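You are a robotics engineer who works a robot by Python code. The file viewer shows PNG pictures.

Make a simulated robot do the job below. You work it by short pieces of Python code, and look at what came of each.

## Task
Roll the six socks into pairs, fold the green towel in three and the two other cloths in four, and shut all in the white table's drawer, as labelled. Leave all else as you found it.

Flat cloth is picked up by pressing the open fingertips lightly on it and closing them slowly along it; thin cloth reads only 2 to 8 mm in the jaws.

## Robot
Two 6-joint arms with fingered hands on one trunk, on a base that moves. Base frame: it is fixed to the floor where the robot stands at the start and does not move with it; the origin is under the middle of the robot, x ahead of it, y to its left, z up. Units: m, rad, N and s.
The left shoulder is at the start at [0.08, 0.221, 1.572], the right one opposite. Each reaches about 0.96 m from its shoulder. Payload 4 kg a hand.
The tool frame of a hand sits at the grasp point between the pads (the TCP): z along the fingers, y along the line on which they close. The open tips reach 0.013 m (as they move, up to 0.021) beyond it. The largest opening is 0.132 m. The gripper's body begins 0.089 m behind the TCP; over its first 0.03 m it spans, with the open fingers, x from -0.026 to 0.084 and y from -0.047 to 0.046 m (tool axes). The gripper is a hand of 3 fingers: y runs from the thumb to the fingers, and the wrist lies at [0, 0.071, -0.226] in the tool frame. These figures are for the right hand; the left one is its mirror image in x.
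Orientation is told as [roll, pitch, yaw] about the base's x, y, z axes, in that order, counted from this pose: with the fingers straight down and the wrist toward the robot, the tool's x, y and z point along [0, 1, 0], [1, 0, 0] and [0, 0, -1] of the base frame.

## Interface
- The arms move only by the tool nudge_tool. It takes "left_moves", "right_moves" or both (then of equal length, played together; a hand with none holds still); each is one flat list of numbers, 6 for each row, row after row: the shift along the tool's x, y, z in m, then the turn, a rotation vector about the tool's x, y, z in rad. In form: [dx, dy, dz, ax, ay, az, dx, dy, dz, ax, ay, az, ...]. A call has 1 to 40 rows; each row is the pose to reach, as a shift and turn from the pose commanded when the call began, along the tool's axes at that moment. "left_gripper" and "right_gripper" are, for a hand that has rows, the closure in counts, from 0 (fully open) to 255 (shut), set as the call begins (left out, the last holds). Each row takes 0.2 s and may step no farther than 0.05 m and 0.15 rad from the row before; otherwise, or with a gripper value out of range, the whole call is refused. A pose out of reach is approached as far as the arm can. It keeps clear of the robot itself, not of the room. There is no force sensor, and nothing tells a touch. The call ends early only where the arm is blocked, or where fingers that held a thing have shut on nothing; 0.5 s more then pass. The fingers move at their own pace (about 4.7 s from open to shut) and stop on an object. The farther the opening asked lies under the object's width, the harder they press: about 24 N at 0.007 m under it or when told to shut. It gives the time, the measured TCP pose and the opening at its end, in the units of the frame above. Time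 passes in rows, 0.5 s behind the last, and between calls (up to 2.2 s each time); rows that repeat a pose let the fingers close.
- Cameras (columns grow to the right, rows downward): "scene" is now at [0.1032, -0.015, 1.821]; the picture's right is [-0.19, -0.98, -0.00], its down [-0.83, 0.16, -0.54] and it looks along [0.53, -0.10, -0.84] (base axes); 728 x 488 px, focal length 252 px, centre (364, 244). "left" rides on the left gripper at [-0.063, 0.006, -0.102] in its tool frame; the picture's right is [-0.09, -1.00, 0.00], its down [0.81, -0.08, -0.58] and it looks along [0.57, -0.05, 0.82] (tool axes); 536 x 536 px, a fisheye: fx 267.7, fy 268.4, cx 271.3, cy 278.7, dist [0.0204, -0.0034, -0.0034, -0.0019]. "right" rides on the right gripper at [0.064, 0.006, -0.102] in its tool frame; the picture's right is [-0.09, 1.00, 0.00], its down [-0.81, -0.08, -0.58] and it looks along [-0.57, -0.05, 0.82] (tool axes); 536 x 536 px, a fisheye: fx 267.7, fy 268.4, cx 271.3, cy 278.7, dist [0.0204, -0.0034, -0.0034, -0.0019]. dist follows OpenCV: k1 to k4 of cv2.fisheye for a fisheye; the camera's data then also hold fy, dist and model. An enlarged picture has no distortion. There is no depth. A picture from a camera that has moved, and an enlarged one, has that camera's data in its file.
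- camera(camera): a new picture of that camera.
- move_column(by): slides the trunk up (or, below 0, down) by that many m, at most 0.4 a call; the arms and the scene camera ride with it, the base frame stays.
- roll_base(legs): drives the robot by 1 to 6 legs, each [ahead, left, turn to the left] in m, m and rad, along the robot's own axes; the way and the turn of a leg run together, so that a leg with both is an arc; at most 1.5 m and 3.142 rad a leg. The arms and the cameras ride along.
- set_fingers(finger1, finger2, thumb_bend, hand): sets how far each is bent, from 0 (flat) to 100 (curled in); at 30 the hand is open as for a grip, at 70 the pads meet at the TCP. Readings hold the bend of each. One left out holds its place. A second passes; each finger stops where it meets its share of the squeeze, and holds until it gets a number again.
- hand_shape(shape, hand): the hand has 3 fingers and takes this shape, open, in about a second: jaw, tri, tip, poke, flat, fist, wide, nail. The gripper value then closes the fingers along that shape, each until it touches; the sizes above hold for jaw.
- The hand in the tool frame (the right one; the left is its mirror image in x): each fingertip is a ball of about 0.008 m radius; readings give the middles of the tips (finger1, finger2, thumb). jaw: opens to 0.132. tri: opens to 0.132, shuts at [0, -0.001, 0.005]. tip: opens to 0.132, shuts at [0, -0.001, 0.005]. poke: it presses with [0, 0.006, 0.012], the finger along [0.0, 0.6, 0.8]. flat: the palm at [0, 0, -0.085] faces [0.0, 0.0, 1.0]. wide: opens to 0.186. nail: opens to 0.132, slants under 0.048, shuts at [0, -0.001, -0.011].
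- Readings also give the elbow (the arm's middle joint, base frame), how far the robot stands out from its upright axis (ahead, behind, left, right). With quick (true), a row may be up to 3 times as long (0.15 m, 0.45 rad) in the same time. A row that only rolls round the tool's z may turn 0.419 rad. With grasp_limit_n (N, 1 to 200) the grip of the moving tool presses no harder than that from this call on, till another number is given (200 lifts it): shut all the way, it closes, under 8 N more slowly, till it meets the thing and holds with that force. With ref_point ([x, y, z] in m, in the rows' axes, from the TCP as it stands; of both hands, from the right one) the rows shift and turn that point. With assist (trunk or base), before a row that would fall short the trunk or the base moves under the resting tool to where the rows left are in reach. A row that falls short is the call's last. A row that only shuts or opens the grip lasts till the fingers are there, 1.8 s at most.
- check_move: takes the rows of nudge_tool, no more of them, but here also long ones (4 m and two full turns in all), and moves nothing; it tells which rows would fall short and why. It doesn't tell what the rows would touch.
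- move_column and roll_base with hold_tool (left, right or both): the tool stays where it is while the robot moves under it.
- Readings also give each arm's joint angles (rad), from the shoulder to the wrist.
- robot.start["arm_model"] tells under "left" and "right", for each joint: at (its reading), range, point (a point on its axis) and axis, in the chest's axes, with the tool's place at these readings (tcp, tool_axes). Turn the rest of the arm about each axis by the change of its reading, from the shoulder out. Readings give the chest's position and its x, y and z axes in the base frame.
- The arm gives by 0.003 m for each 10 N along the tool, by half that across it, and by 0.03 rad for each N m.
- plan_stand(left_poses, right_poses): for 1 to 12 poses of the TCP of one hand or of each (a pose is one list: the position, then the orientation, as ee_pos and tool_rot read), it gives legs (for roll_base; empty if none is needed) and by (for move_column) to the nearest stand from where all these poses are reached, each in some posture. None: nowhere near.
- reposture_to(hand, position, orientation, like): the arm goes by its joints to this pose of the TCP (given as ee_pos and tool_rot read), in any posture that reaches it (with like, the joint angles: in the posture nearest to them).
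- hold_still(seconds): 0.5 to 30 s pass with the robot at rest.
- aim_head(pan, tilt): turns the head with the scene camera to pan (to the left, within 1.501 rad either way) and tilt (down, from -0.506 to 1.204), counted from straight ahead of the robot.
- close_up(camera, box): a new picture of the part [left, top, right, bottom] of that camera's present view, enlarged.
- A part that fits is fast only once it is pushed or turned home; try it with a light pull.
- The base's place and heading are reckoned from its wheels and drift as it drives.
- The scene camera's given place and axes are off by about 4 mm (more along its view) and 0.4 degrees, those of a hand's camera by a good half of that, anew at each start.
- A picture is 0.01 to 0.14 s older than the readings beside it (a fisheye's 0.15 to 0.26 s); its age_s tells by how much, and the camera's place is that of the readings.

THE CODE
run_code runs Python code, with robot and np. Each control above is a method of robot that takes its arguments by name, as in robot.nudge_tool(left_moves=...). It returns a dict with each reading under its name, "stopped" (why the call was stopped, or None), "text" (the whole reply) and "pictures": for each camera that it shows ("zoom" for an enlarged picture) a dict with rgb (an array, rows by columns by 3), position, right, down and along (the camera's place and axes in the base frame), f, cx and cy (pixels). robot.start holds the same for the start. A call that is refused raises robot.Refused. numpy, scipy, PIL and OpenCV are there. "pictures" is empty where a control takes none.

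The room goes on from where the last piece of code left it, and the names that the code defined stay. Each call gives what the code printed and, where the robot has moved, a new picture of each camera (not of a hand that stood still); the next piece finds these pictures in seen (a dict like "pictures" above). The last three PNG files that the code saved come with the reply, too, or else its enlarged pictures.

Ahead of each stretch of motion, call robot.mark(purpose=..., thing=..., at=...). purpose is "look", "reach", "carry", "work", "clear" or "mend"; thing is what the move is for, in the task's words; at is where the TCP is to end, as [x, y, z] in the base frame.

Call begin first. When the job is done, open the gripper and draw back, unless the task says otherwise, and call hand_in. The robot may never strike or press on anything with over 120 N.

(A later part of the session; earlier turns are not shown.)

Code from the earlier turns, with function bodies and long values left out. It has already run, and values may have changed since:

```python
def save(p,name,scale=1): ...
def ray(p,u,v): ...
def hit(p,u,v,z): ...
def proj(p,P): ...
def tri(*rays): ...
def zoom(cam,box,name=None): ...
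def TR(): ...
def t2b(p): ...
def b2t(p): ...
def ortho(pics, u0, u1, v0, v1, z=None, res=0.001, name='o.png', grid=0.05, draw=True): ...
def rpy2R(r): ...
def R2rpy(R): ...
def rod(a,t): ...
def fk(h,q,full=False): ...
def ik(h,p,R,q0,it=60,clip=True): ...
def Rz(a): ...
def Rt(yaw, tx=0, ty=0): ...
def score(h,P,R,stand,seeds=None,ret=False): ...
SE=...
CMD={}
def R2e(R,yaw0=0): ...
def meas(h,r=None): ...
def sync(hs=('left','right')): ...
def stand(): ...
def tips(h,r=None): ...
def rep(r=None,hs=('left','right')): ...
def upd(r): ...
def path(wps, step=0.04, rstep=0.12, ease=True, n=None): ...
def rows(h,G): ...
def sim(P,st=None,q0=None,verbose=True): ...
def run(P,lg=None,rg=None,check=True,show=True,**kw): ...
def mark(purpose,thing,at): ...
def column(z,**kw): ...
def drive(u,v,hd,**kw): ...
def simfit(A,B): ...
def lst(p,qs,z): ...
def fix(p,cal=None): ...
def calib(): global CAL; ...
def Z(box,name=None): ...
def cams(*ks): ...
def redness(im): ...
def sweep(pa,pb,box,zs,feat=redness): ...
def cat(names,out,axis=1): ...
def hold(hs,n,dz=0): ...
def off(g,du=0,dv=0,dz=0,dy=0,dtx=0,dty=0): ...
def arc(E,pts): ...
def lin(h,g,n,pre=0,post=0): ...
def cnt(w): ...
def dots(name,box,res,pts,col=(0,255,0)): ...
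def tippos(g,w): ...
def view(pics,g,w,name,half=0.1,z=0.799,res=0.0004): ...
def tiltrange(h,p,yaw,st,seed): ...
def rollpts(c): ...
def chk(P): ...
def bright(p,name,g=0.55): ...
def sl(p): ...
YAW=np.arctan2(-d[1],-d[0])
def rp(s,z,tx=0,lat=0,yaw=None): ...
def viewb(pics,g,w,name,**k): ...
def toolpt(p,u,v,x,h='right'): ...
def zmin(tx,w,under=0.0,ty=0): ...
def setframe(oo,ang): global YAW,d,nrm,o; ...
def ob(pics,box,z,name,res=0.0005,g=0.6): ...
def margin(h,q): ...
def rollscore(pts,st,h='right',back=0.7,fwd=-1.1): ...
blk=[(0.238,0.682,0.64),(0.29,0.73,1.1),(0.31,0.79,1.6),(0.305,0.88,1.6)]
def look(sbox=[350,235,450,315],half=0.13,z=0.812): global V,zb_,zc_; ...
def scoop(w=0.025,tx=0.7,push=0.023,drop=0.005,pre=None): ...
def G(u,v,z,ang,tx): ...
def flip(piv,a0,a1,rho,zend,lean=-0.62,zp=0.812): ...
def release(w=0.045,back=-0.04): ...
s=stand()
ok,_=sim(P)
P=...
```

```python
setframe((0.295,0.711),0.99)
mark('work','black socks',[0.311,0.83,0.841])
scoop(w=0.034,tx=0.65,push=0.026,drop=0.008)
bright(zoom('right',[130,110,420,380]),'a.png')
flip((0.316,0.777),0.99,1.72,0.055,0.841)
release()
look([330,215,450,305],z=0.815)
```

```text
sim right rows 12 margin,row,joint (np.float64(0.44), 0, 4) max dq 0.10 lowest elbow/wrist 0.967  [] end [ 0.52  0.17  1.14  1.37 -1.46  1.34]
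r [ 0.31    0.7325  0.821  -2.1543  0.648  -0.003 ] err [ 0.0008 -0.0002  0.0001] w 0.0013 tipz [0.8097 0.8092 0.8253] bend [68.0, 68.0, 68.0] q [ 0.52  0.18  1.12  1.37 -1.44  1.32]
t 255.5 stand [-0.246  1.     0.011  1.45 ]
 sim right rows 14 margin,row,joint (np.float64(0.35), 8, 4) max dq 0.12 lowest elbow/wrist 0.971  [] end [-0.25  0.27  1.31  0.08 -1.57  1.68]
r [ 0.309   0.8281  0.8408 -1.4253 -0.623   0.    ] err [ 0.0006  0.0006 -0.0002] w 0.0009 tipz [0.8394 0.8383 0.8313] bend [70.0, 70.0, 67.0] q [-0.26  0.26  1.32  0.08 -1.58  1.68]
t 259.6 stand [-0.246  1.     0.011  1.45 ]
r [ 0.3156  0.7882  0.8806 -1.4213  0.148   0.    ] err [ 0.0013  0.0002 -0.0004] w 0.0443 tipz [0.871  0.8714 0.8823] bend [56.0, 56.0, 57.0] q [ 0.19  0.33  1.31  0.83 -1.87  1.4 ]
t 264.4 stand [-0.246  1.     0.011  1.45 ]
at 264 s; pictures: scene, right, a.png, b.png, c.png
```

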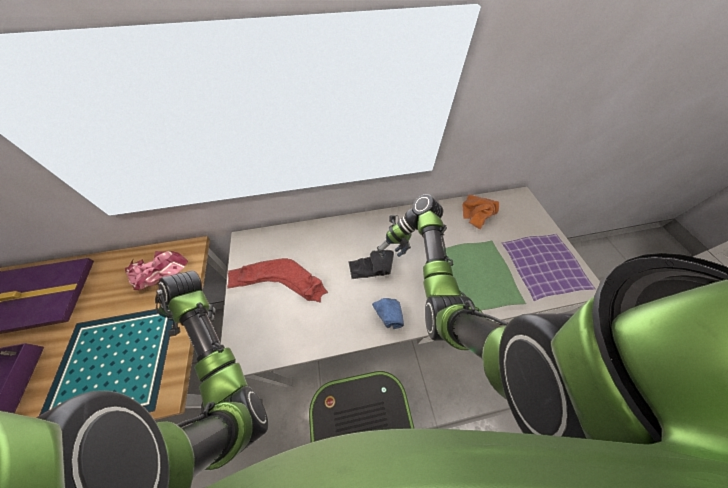

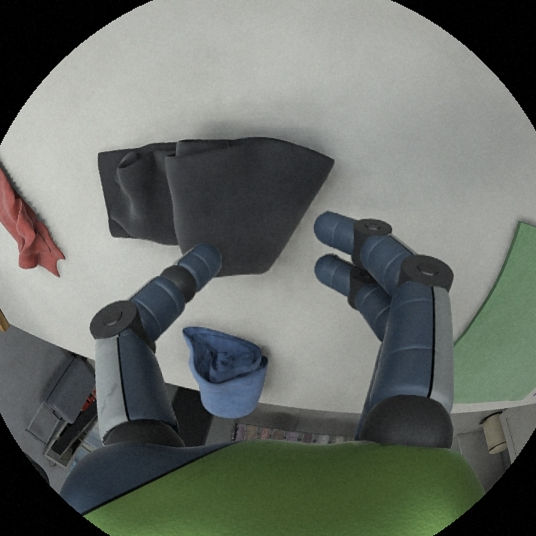

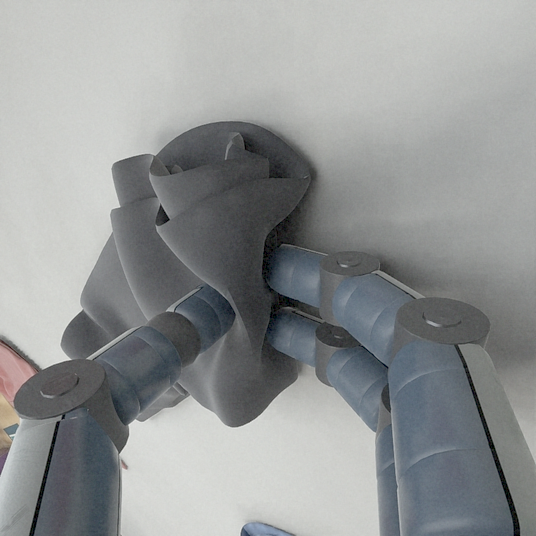

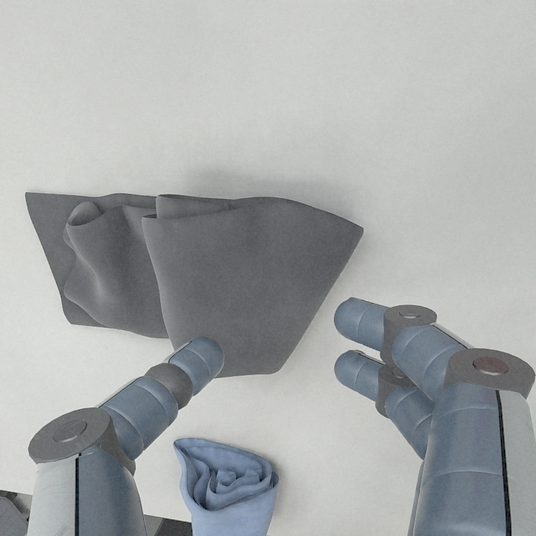

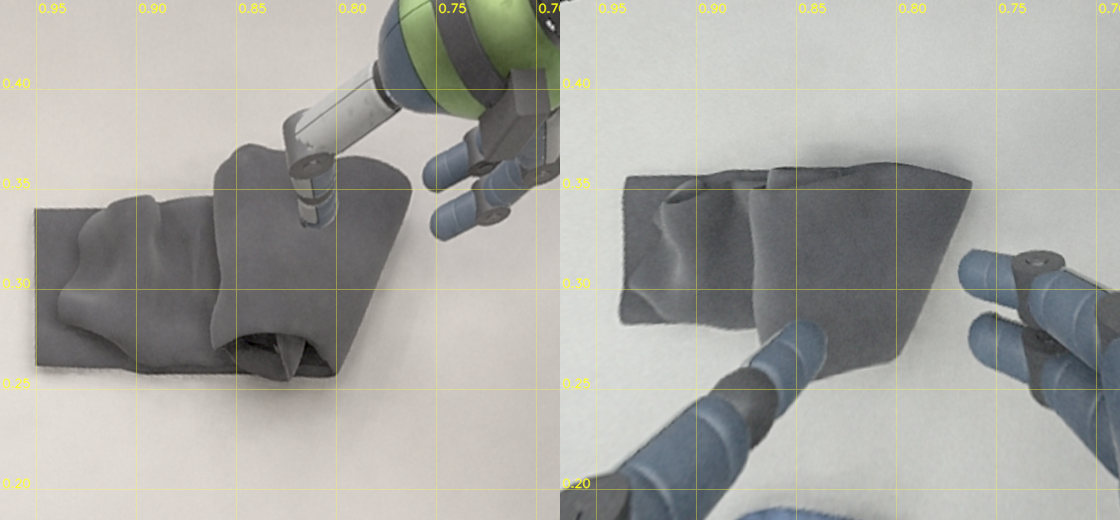

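```python
setframe((0.304,0.783),1.32)
mark('work','black socks',[0.306,0.912,0.845])
scoop(w=0.04,tx=0.6,push=0.029,drop=0.009)
bright(zoom('right',[130,110,420,380]),'a.png')
flip((0.306,0.856),1.32,1.68,0.054,0.845)
release(back=-0.03)
look([320,215,440,305],z=0.818)
```

```text
sim right rows 12 margin,row,joint (np.float64(0.16), 0, 4) max dq 0.09 lowest elbow/wrist 0.977  [] end [ 0.34  0.26  1.05  1.29 -1.59  1.3 ]
r [ 0.3123  0.8107  0.8208 -1.8233  0.599   0.005 ] err [ 0.0011 -0.0004  0.0001] w 0.0034 tipz [0.8107 0.8087 0.8254] bend [69.0, 68.0, 67.0] q [ 0.34  0.26  1.03  1.29 -1.57  1.28]
t 268.9 stand [-0.246  1.     0.011  1.45 ]
 sim right rows 13 margin,row,joint (np.float64(0.37), 3, 4) max dq 0.13 lowest elbow/wrist 0.979  [] end [-0.41  0.33  1.24  0.08 -1.55  1.87]
r [ 0.3011  0.9065  0.8451 -1.4603 -0.62   -0.003 ] err [0.0006 0.0006 0.0001] w 0.0008 tipz [0.8437 0.8444 0.8343] bend [71.0, 71.0, 66.0] q [-0.41  0.33  1.25  0.08 -1.55  1.87]
t 272.6 stand [-0.246  1.     0.011  1.45 ]
r [ 0.3047  0.8768  0.8842 -1.4613  0.152  -0.003 ] err [ 0.0009  0.0007 -0.0008] w 0.0443 tipz [0.8743 0.8752 0.8855] bend [56.0, 56.0, 56.0] q [ 0.02  0.27  1.41  0.86 -1.73  1.57]
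t 277.6 stand [-0.246  1.     0.011  1.45 ]
at 278 s; pictures: scene, right, a.png, b.png, c.png
```

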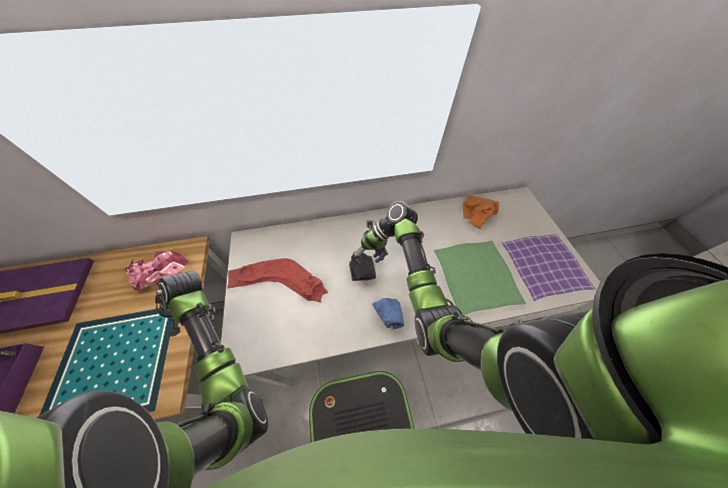

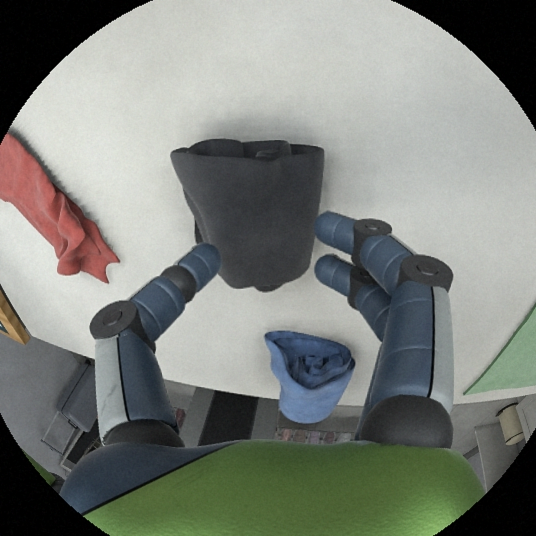

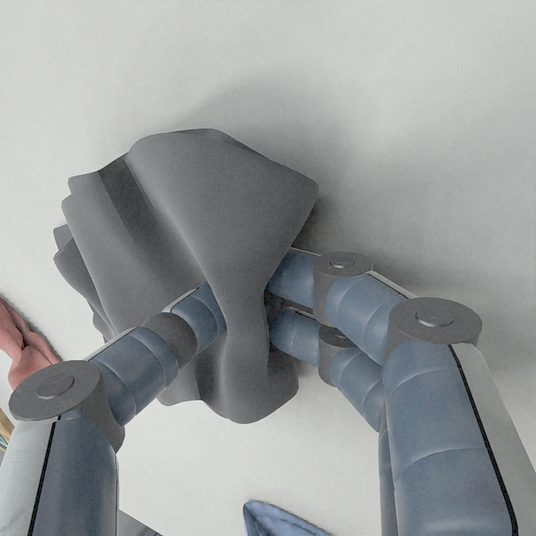

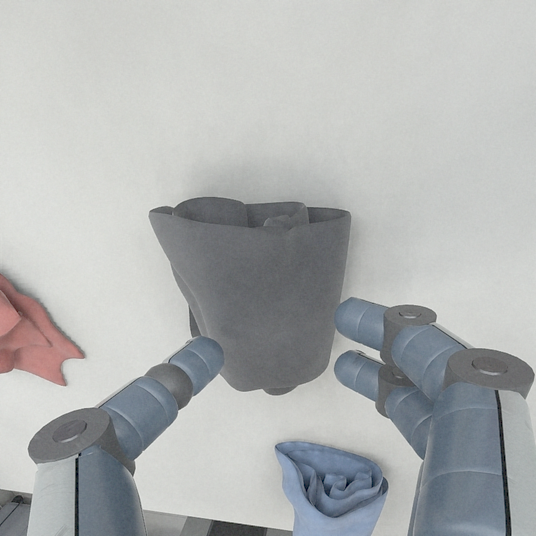

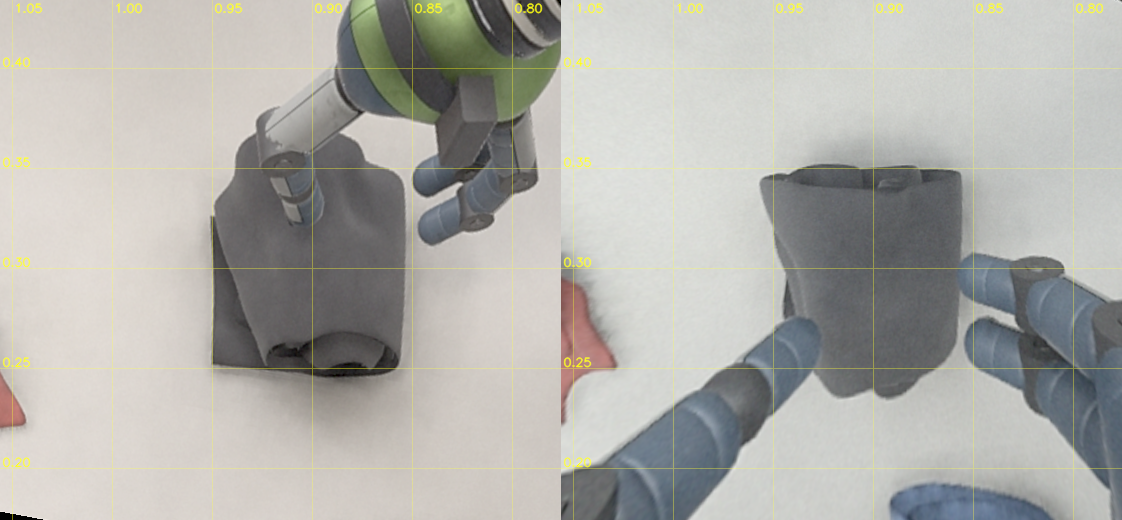

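```python
setframe((0.298,0.856),1.55)
mark('work','black socks',[0.29,0.86,0.848])
scoop(w=0.046,tx=0.55,push=0.032,drop=0.009)
bright(zoom('right',[130,110,420,380]),'a.png')
P=path({'right':[G(0.298,0.886,0.85,1.55,0.3),G(0.294,0.85,0.866,1.55,0.1),G(0.29,0.82,0.868,1.55,-0.1),G(0.29,0.845,0.86,1.55,-0.45),G(0.29,0.862,0.848,1.55,-0.62)]},step=0.014,rstep=0.13); ok,_=sim(P)
if ok and chk(P):
    run(P); bright(zoom('right',[110,80,420,390]),'a.png')
    release(back=-0.01)
    look([320,215,440,305],z=0.82)
```

```text
sim right rows 13 margin,row,joint (np.float64(0.27), 0, 4) max dq 0.09 lowest elbow/wrist 0.987  [] end [ 0.16  0.29  1.05  1.23 -1.62  1.3 ]
r [ 0.3001  0.8879  0.821  -1.5943  0.548  -0.002 ] err [ 0.0014 -0.0001 -0.0002] w 0.0046 tipz [0.8116 0.8096 0.8242] bend [69.0, 67.0, 68.0] q [ 0.15  0.29  1.02  1.23 -1.6   1.28]
t 282.5 stand [-0.246  1.     0.011  1.45 ]
 sim right rows 13 margin,row,joint (np.float64(0.33), 7, 4) max dq 0.14 lowest elbow/wrist 0.997  [] end [-0.32  0.28  1.32  0.07 -1.57  1.92]
r [ 0.2912  0.8626  0.8479 -1.5943 -0.623  -0.    ] err [ 0.0012  0.0006 -0.0001] w 0.0 tipz [0.8444 0.8467 0.8401] bend [72.0, 71.0, 71.0] q [-0.33  0.28  1.32  0.07 -1.57  1.93]
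t 286.3 stand [-0.246  1.     0.011  1.45 ]
r [ 0.291   0.8521  0.8875 -1.5943  0.15   -0.002 ] err [ 0.0012  0.0001 -0.0005] w 0.0458 tipz [0.8781 0.8787 0.8882] bend [56.0, 57.0, 56.0] q [ 0.07  0.19  1.52  0.86 -1.7   1.65]
t 291.3 stand [-0.246  1.     0.011  1.45 ]
at 291 s; pictures: scene, right, a.png, b.png, c.png
```

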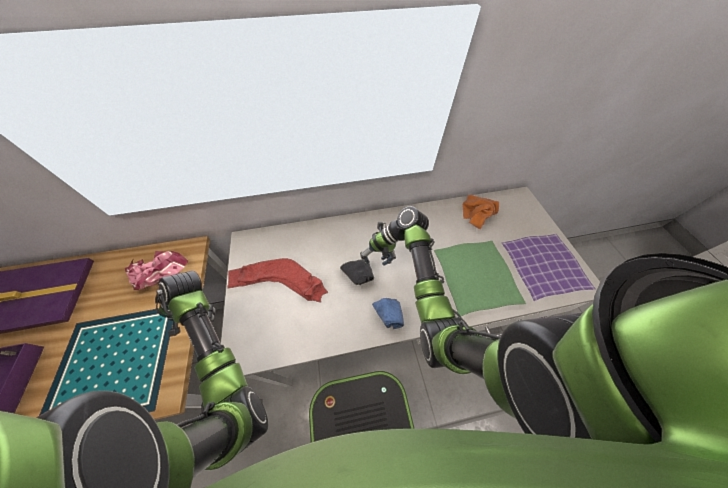

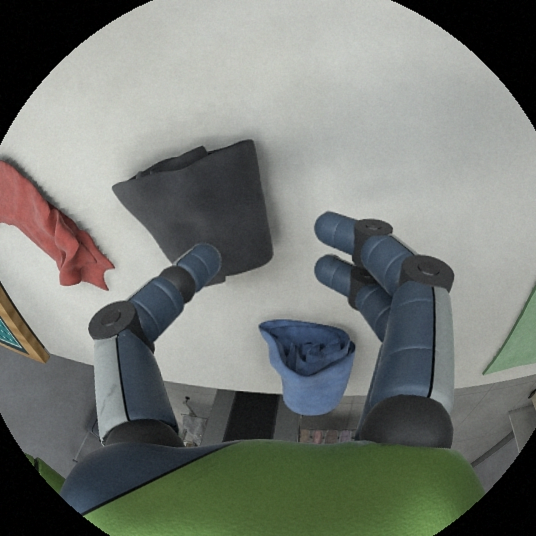

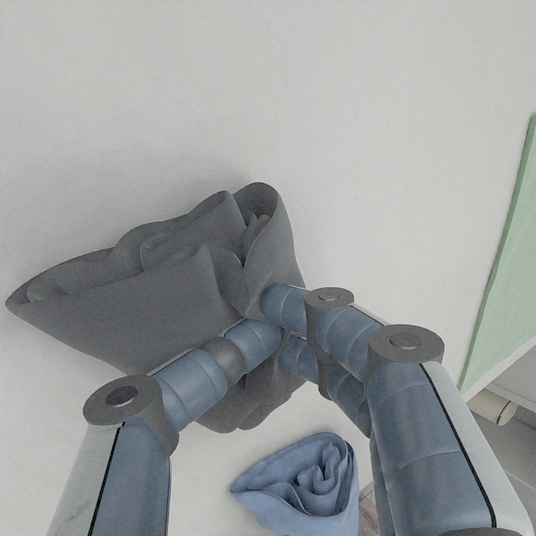

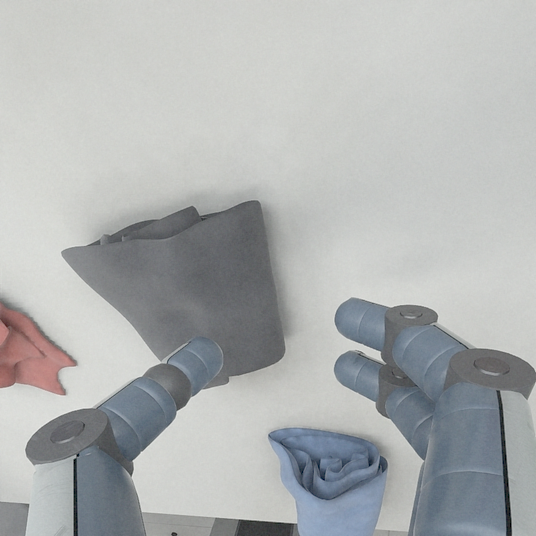

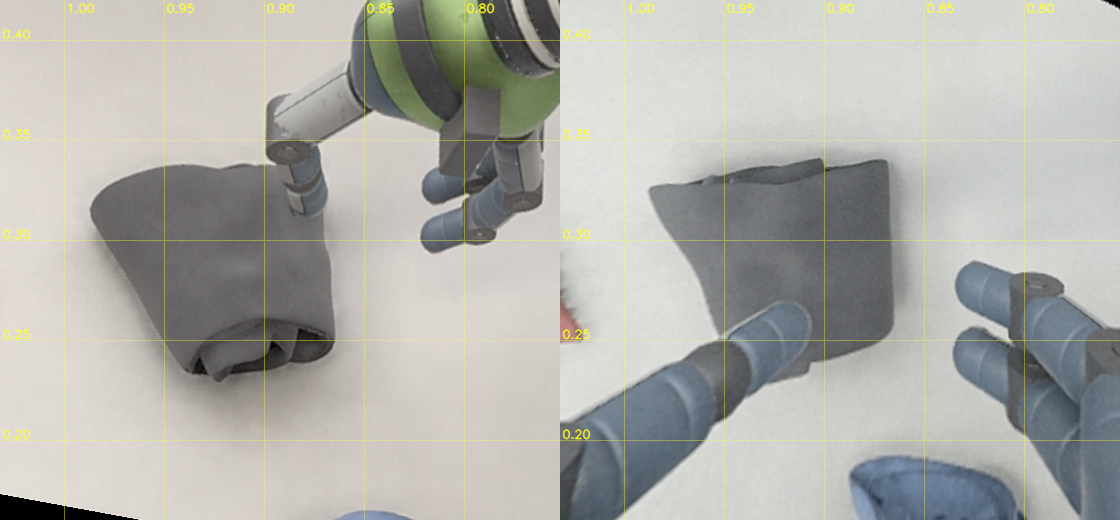

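```python
bright(Z([335,252,381,292]),'a.png',0.45)
bright(zoom('right',[105,125,285,305]),'b.png',0.45)
bright(zoom('right',[245,305,365,425]),'c.png',0.7)
```

```text
at 291 s; pictures: a.png, b.png, c.png
```

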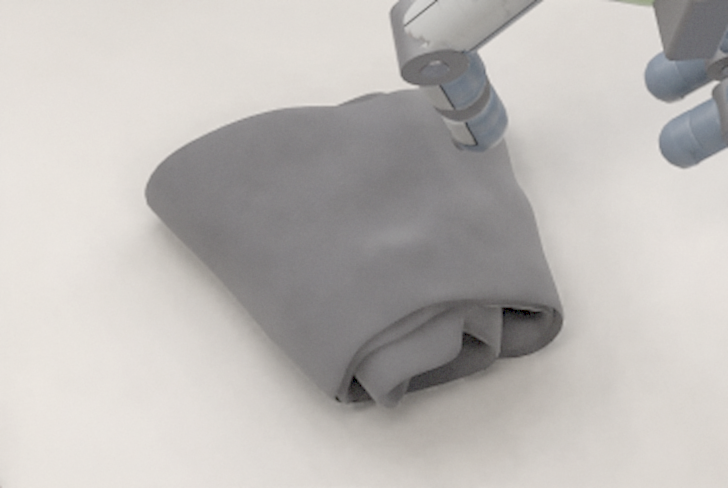

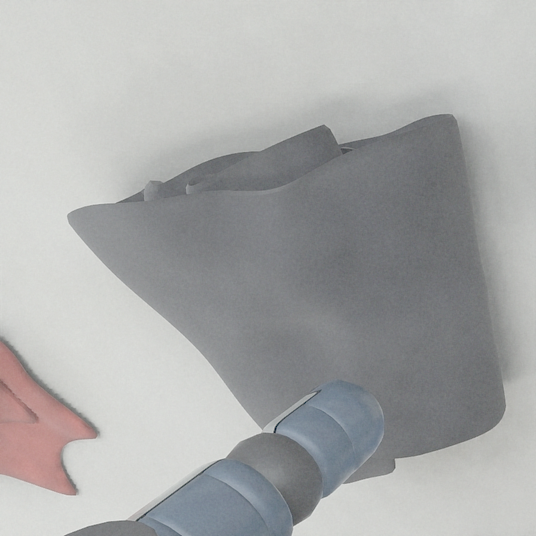

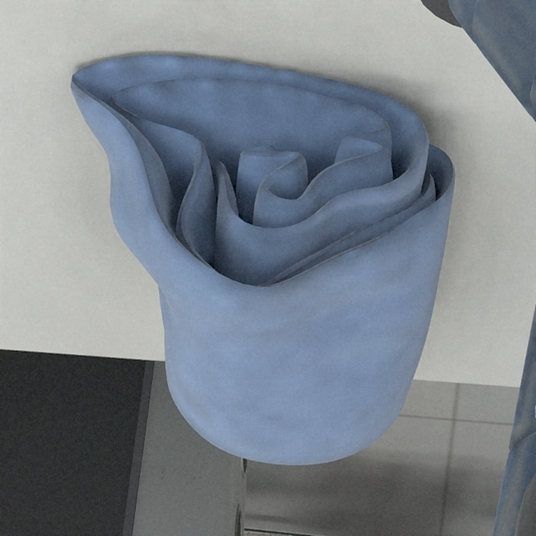

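```python
ob(Z([215,235,345,325]),(0.1,0.5,0.95,1.48),0.803,'a.png',g=0.8)
for du,dv in((0,0),(-0.07,-0.04),(-0.11,-0.06)):
    pts=[(u+du,v+dv,a) for u,v,a in[(0.27,1.10,0.69),(0.35,1.165,1.0),(0.37,1.23,1.35),(0.365,1.30,1.55)]]
    res=[]
    for ur,vr in[(-0.2,1.09),(-0.25,1.09),(-0.25,1.15),(-0.28,1.2),(-0.285,1.25),(-0.29,1.3),(-0.32,1.36)]:
        for hd in(0,0.15):
          for cz in(1.35,1.4,1.45):
            res.append((round(float(rollscore(pts,(ur,vr,hd,cz),back=0.6,fwd=-0.62)),2),ur,vr,hd,cz))
    res.sort(reverse=True); print(du,dv,res[:6])
```

```text
0 0 [(0.21, -0.29, 1.3, 0.15, 1.35), (0.19, -0.32, 1.36, 0.15, 1.35), (-0.01, -0.2, 1.09, 0.15, 1.35), (-0.01, -0.25, 1.15, 0.15, 1.35), (-0.01, -0.285, 1.25, 0.15, 1.35), (-0.01, -0.29, 1.3, 0.15, 1.4)]
-0.07 -0.04 [(0.36, -0.32, 1.36, 0, 1.4), (0.35, -0.32, 1.36, 0.15, 1.45), (0.31, -0.32, 1.36, 0.15, 1.4), (0.3, -0.32, 1.36, 0, 1.35), (0.25, -0.32, 1.36, 0.15, 1.35), (0.21, -0.29, 1.3, 0, 1.4)]
-0.11 -0.06 [(0.34, -0.32, 1.36, 0, 1.45), (0.29, -0.32, 1.36, 0.15, 1.45), (0.29, -0.32, 1.36, 0, 1.4), (0.24, -0.32, 1.36, 0.15, 1.4), (0.23, -0.32, 1.36, 0, 1.35), (0.19, -0.32, 1.36, 0.15, 1.35)]
at 291 s; pictures: a.png
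```

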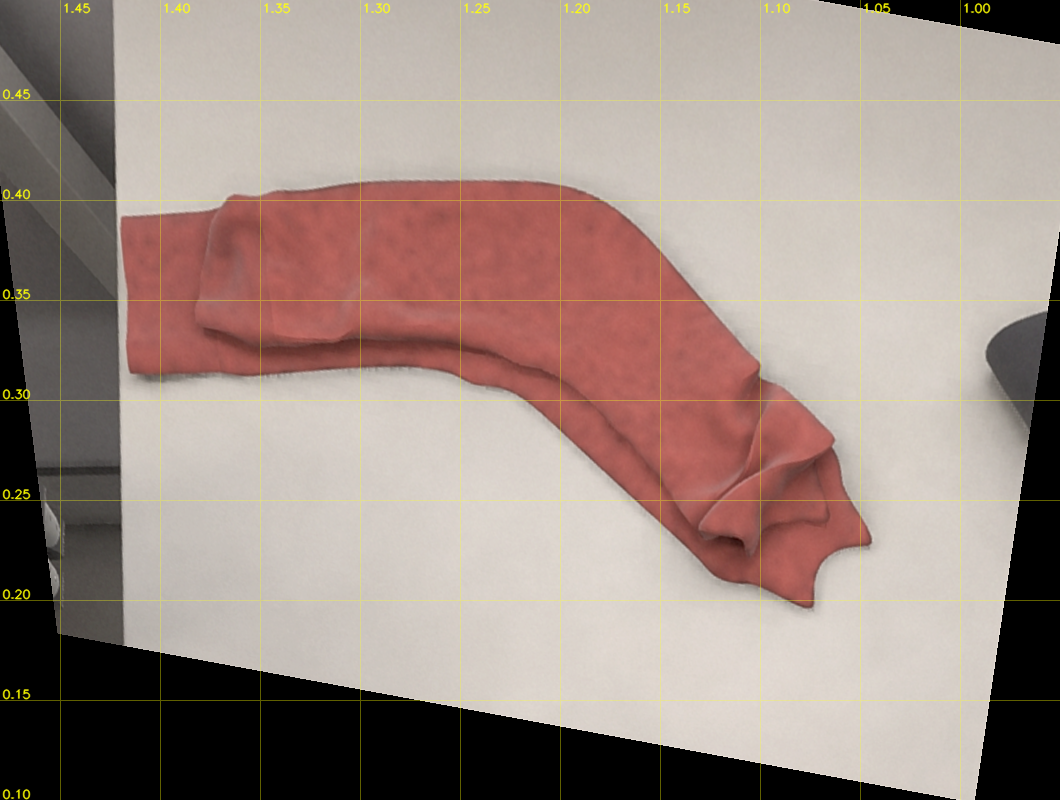

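```python
NS=np.array([-0.325,1.35,0.07,1.39])
def pre(g,ns):
    # pose to take now so that it becomes g at stand ns
    s=stand(); q=Rz(-ns[2])@(np.array(g[:3])-[ns[0],ns[1],ns[3]]); p=Rz(s[2])@q+[s[0],s[1],s[3]]
    return np.r_[p,g[3]-ns[2]+s[2],g[4],g[5]]
setframe((0.222,1.066),0.66)
sync()
gR=pre(rp(0.015,0.865),NS); gL=pre([0.12,1.66,0.97,0.0,-0.85,0],NS); print(gR,gL,CMD)
P=path({'left':[(CMD['left']+gL)/2+[0,0,0.0,0,-0.15,0.15],gL],'right':[(CMD['right']+gR)/2+[0,0,0.01,0,0,0],gR]},step=0.04,rstep=0.14); ok,_=sim(P); print(chk(P))
```

```text
[ 0.2959  0.6925  0.9254 -2.5408  0.      0.    ] [ 0.2169  1.283   1.0304 -0.0593 -0.85    0.    ] {'left': array([ 0.1909,  1.4555,  0.8799, -1.5993,  0.002 ,  0.002 ]), 'right': array([ 0.291 ,  0.8521,  0.8875, -1.5943,  0.15  , -0.002 ])}
 sim left rows 14 margin,row,joint (np.float64(0.0), 11, 4) max dq 0.18 lowest elbow/wrist 1.074 BAD [(12, np.float64(0.001)), (13, np.float64(0.002))] end [ 0.25 -0.2   2.35  0.05 -2.01 -0.29]
 sim right rows 14 margin,row,joint (np.float64(0.32), 0, 4) max dq 0.05 lowest elbow/wrist 1.083  [] end [ 0.31  0.13  1.75  0.54 -1.42  2.28]
True
at 291 s; pictures: scene
```

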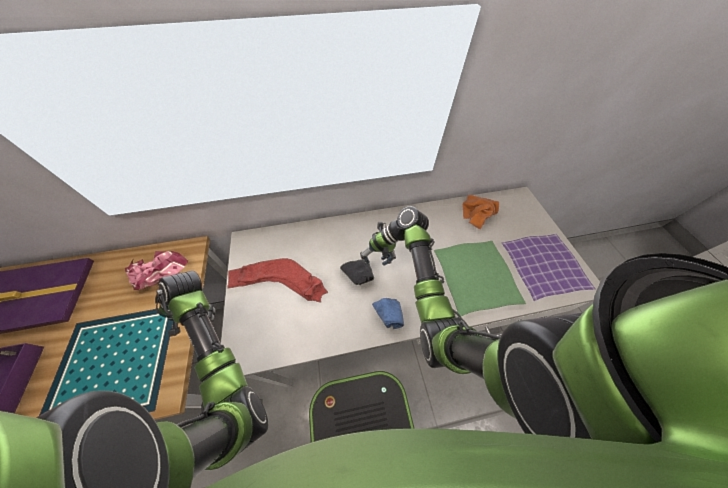

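```python
gL=pre([0.18,1.66,0.96,0.0,-0.95,0],NS)
P=path({'left':[(CMD['left']+gL)/2+[0,0,0.0,0,-0.15,0.15],gL],'right':[(CMD['right']+gR)/2+[0,0,0.01,0,0,0],gR]},step=0.04,rstep=0.14); ok,_=sim(P)
if ok and chk(P):
    mark('reach','red socks',rp(0.015,0.865))
    run(P,rg=cnt(0.028),show=False); drive(*NS[:3]); column(NS[3]); V=cams(); rep()
    viewb(V['right'],rp(0.02,0.816),0.028,'a.png',z=0.801); bright(zoom('right',[150,110,390,350]),'b.png',0.8)
```

```text
sim left rows 15 margin,row,joint (np.float64(0.11), 9, 4) max dq 0.16 lowest elbow/wrist 1.074  [] end [ 0.21 -0.12  2.21  0.07 -1.84 -0.25]
 sim right rows 15 margin,row,joint (np.float64(0.32), 0, 4) max dq 0.05 lowest elbow/wrist 1.083  [] end [ 0.31  0.13  1.75  0.54 -1.42  2.28]
l [ 0.181   1.662   0.9599  0.0057 -0.951  -0.    ] err [0. 0. 0.] w 0.0428 tipz [0.9807 0.9803 0.9329] bend [57.0, 57.0, 57.0] q [ 0.22 -0.13  2.22  0.07 -1.84 -0.25]
r [ 0.2366  1.0773  0.8653 -2.4723  0.      0.004 ] err [0. 0. 0.] w 0.027 tipz [0.8593 0.8595 0.8612] bend [62.0, 62.0, 62.0] q [ 0.31  0.12  1.77  0.54 -1.43  2.28]
t 299.5 stand [-0.322  1.346  0.068  1.39 ]
at 299 s; pictures: scene, right, left, a.png, b.png
```

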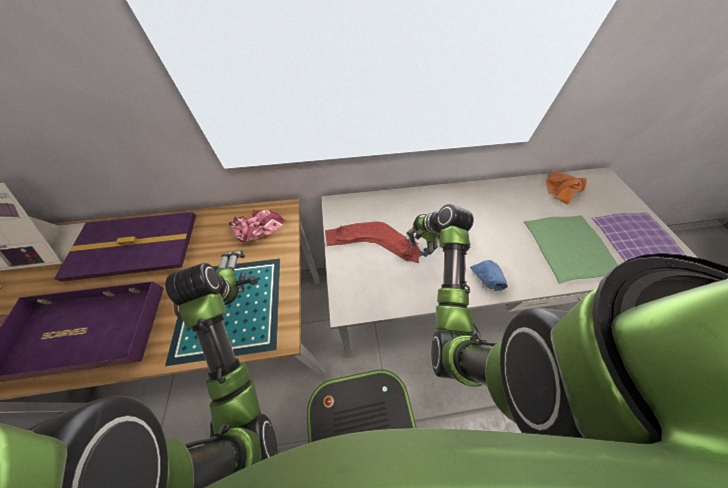

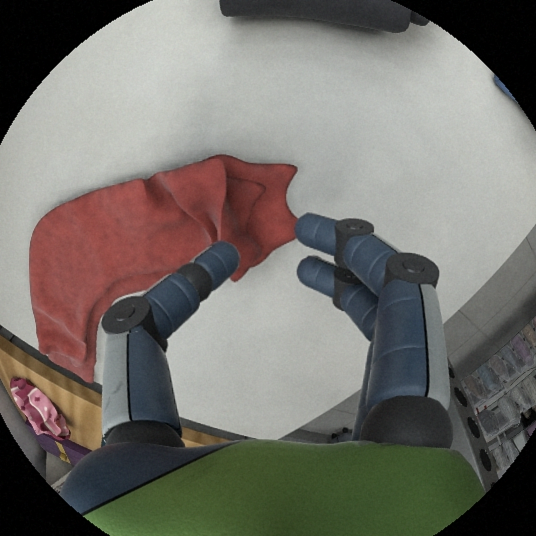

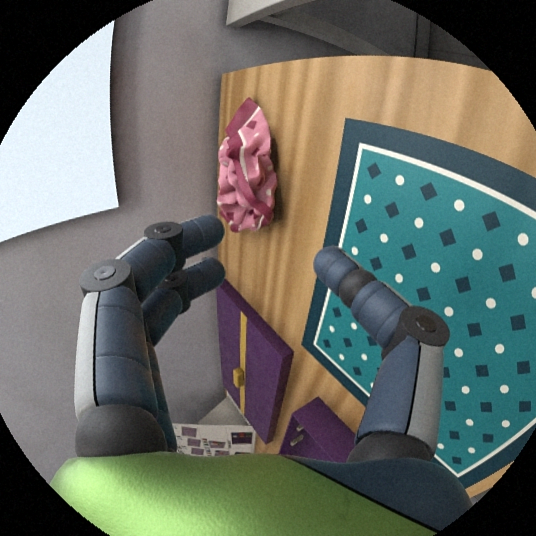

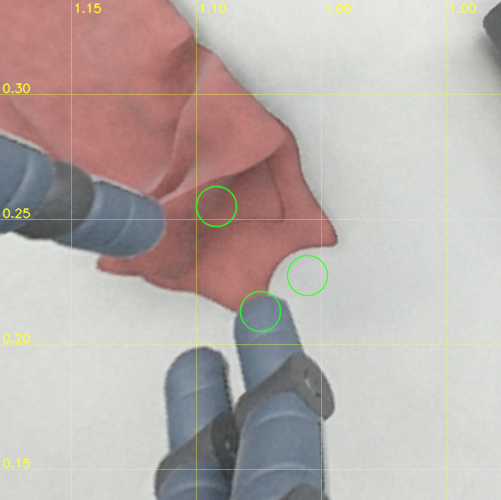

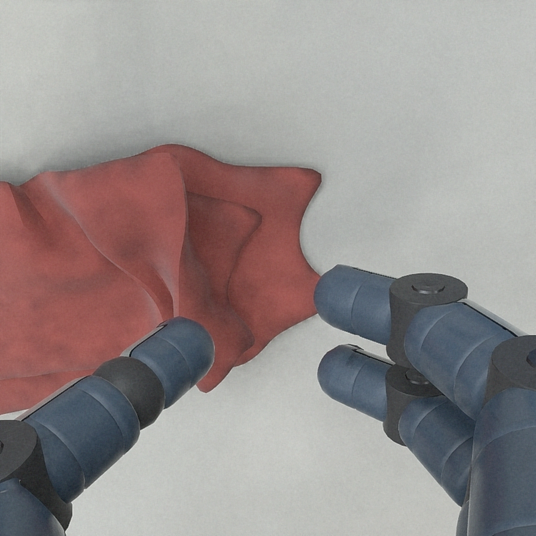

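```python
sync(); setframe((0.234,1.0665),0.74)
run(path({'right':[rp(0.016,0.832,0.04),rp(0.016,0.8157,0.04)]},step=0.012),rg=cnt(0.023))
mark('work','red socks',rp(0.02,0.83))
run(hold(['right'],1),rg=255)
bright(zoom('right',[150,130,400,380]),'a.png',0.8)
run(path({'right':[rp(0.0,0.826,0.04),rp(-0.065,0.83,0.0,-0.012)]},step=0.015))
bright(zoom('right',[100,100,400,400]),'b.png',0.8); ob(Z([310,195,460,300]),(0.1,0.5,0.95,1.48),0.803,'c.png',g=0.8)
```

```text
r [ 0.2457  1.0773  0.817  -2.4043  0.04   -0.002 ] err [-0.0001  0.      0.0013] w 0.0222 tipz [0.8096 0.8111 0.8136] bend [63.0, 63.0, 63.0] q [ 0.33  0.13  1.6   0.62 -1.33  2.12]
t 301.2 stand [-0.322  1.346  0.068  1.39 ]
r [ 0.2462  1.0776  0.8171 -2.4043  0.042  -0.002 ] err [0.0004 0.0003 0.0014] w 0.0 tipz [0.8124 0.8115 0.8149] bend [74.0, 72.0, 70.0] q [ 0.33  0.13  1.6   0.62 -1.33  2.12]
t 303.0 stand [-0.322  1.346  0.068  1.39 ]
r [ 0.1772  1.0315  0.8296 -2.3973 -0.002  -0.004 ] err [-0.0008 -0.     -0.0004] w 0.0 tipz [0.8248 0.8242 0.8268] bend [74.0, 72.0, 70.0] q [ 0.47  0.01  1.79  0.63 -1.49  2.04]
t 304.9 stand [-0.322  1.346  0.068  1.39 ]
at 305 s; pictures: scene, right, a.png, b.png, c.png
```

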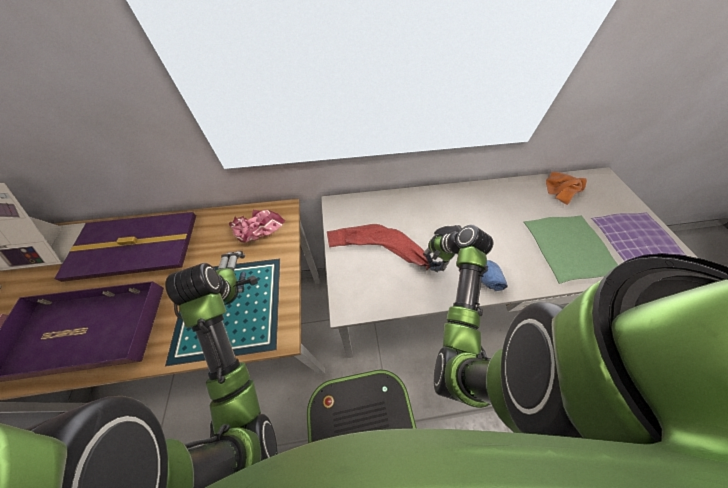

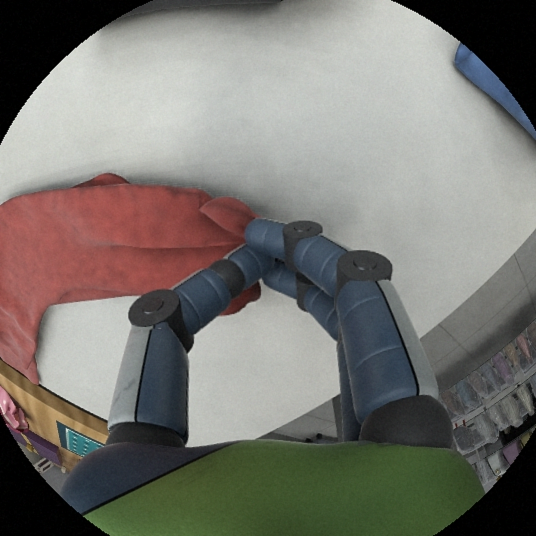

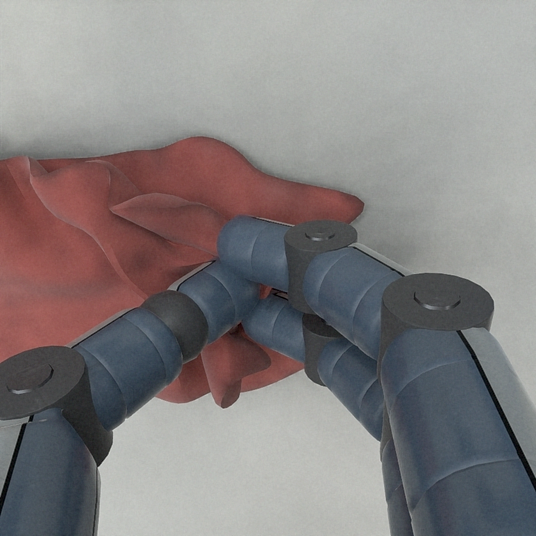

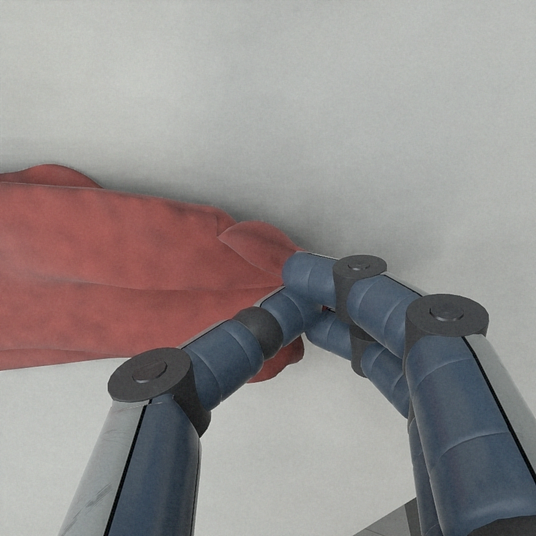

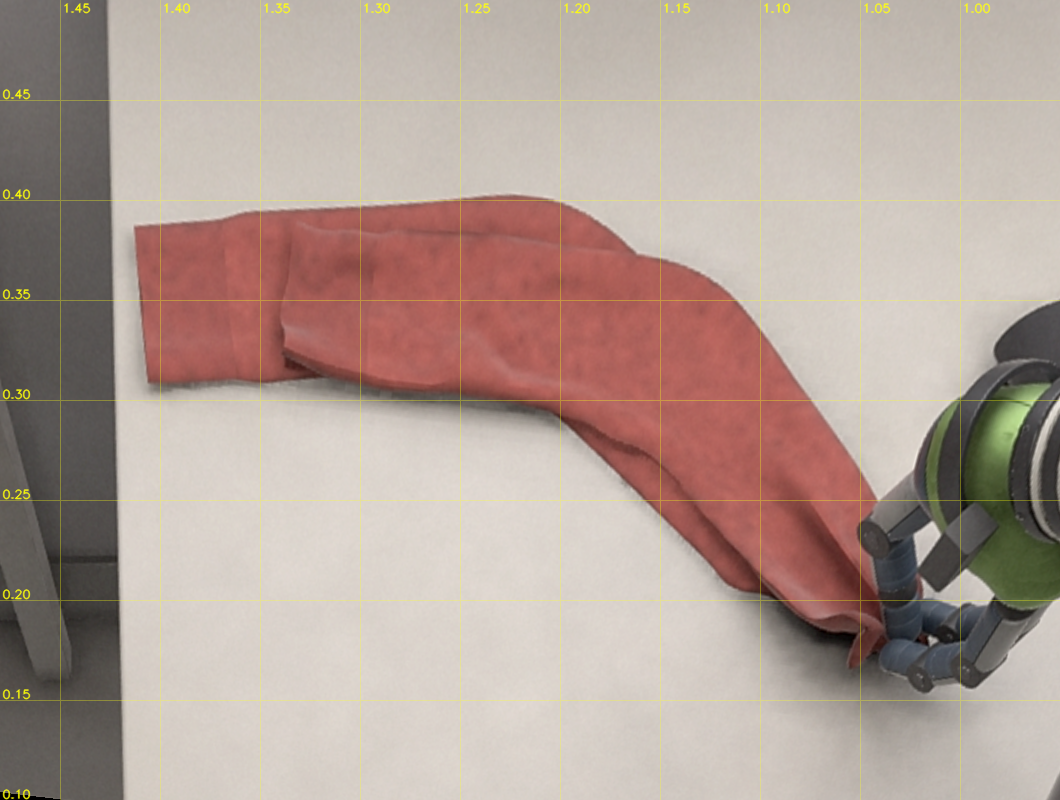

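```python
s=stand()
for st in[s,(s[0],s[1],s[2],1.35),(s[0],s[1],s[2],1.32),(-0.3,1.35,0.0,1.35)]:
    print(np.round(st,2),[[round(float(score('left',p,Rt(y),st,[SE['out']])),2) for y in(1.6,1.9)] for p in((0.355,1.30,0.818),(0.36,1.36,0.818),(0.46,1.32,0.93))],[round(float(score('right',p,Rt(-2.4),st,[SE['out']])),2) for p in((0.177,1.03,0.83),(0.35,1.06,0.93))])
```

```text
[-0.32  1.35  0.07  1.39] [[-0.1, 0.12], [-0.01, 0.31], [-0.3, -0.22]] [0.44, 0.52]
[-0.32  1.35  0.07  1.35] [[0.17, 0.41], [0.33, 0.52], [-0.25, -0.16]] [0.43, 0.44]
[-0.32  1.35  0.07  1.32] [[0.36, 0.54], [0.48, 0.63], [-0.21, -0.12]] [0.36, 0.37]
[-0.3   1.35  0.    1.35] [[0.56, 0.69], [0.59, 0.74], [-0.06, 0.21]] [0.43, 0.43]
at 305 s; pictures: none, as the robot has not moved
```

```python
Lp=np.array([0.353,1.305,0.8185,1.65,0,0])
mark('mend','red sock',Lp)
column(1.34,hold_tool='right')
P=path({'left':[[0.27,1.52,0.91,0.7,-0.7,-0.2],[0.33,1.37,0.89,1.35,-0.25,-0.1],off(Lp,0,0,0.04)]},step=0.04,rstep=0.14); ok,_=sim(P)
if ok and chk(P):
    run(P,lg=cnt(0.036)); V=cams()
    viewb(V['left'],Lp,0.036,'a.png',z=0.803); bright(zoom('left',[130,110,400,380]),'b.png',0.8)
```

```text
sim left rows 16 margin,row,joint (np.float64(0.02), 5, 4) max dq 0.19 lowest elbow/wrist 0.962  [] end [-0.39  0.8   0.82  0.65 -1.36  1.91]
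l [ 0.3529  1.3048  0.8584  1.6517 -0.002   0.    ] err [-0.0001 -0.0002 -0.0001] w 0.0353 tipz [0.8534 0.8541 0.8545] bend [59.0, 59.0, 59.0] q [-0.39  0.78  0.86  0.65 -1.37  1.93]
t 310.7 stand [-0.322  1.346  0.068  1.339]
at 311 s; pictures: scene, left, a.png, b.png
```

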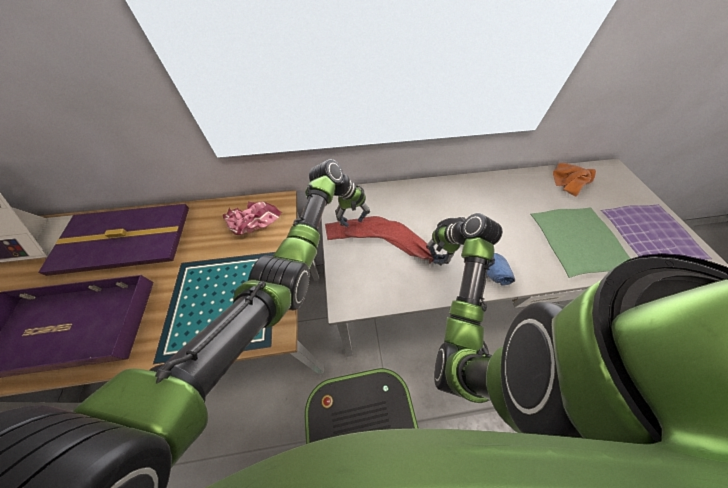

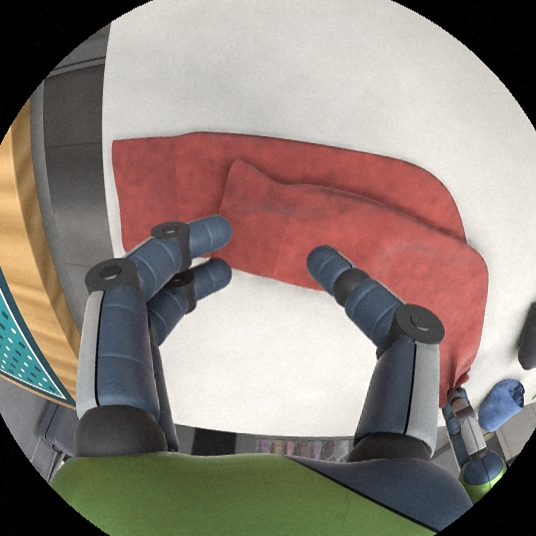

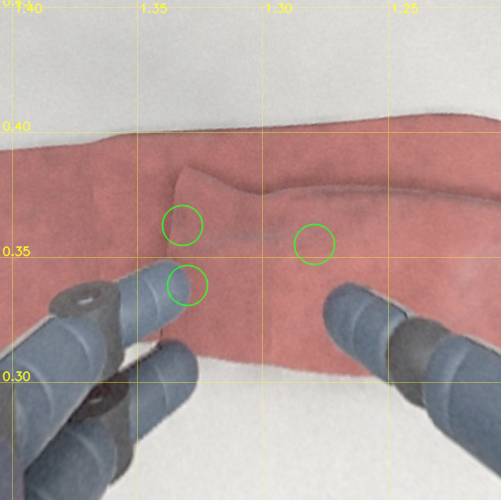

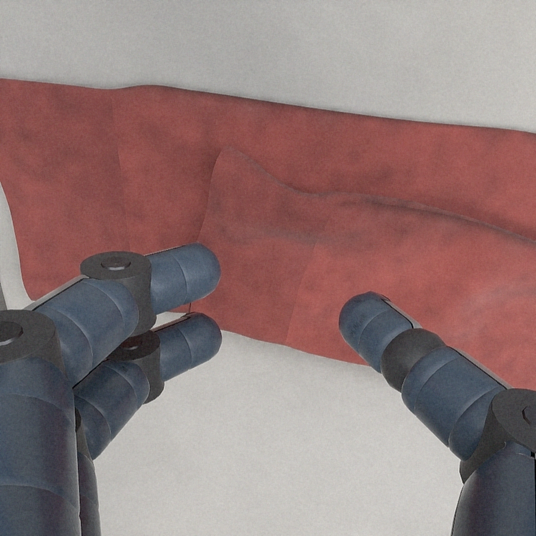

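```python
Lp=np.array([0.35,1.299,0.8186,1.62,0,0])
run(path({'left':[off(Lp,dz=0.012),Lp]},step=0.012),show=False)
run(hold(['left'],1),lg=255)
Rp=CMD['right'].copy()
P=path({'left':[off(Lp,0.005,0,0.05)],'right':[off(Rp,0.012,0.005,0.038)]},step=0.015); run(P)
bright(zoom('left',[100,100,450,400]),'a.png',0.8); ob(Z([310,195,460,300]),(0.1,0.5,0.95,1.48),0.803,'c.png',g=0.8)
```

```text
l [ 0.3497  1.2992  0.8195  1.6237 -0.005   0.002 ] err [-0.0003  0.0002  0.0009] w 0.0 tipz [0.8148 0.8131 0.8143] bend [70.0, 71.0, 70.0] q [-0.39  0.81  0.7   0.67 -1.28  1.83]
t 314.3 stand [-0.322  1.346  0.068  1.339]
l [ 0.3547  1.2992  0.8689  1.6227 -0.003   0.002 ] err [-0.0003  0.0002  0.0003] w 0.0 tipz [0.8642 0.8624 0.8653] bend [70.0, 71.0, 70.0] q [-0.39  0.8   0.85  0.65 -1.4   1.92]
r [ 0.1892  1.0362  0.8679 -2.3973 -0.003  -0.004 ] err [-0.0004 -0.0004 -0.0004] w 0.0 tipz [0.8636 0.8625 0.8647] bend [74.0, 72.0, 70.0] q [ 0.44  0.09  1.97  0.62 -1.68  2.21]
t 316.6 stand [-0.322  1.346  0.068  1.339]
at 317 s; pictures: scene, right, left, a.png, c.png
```

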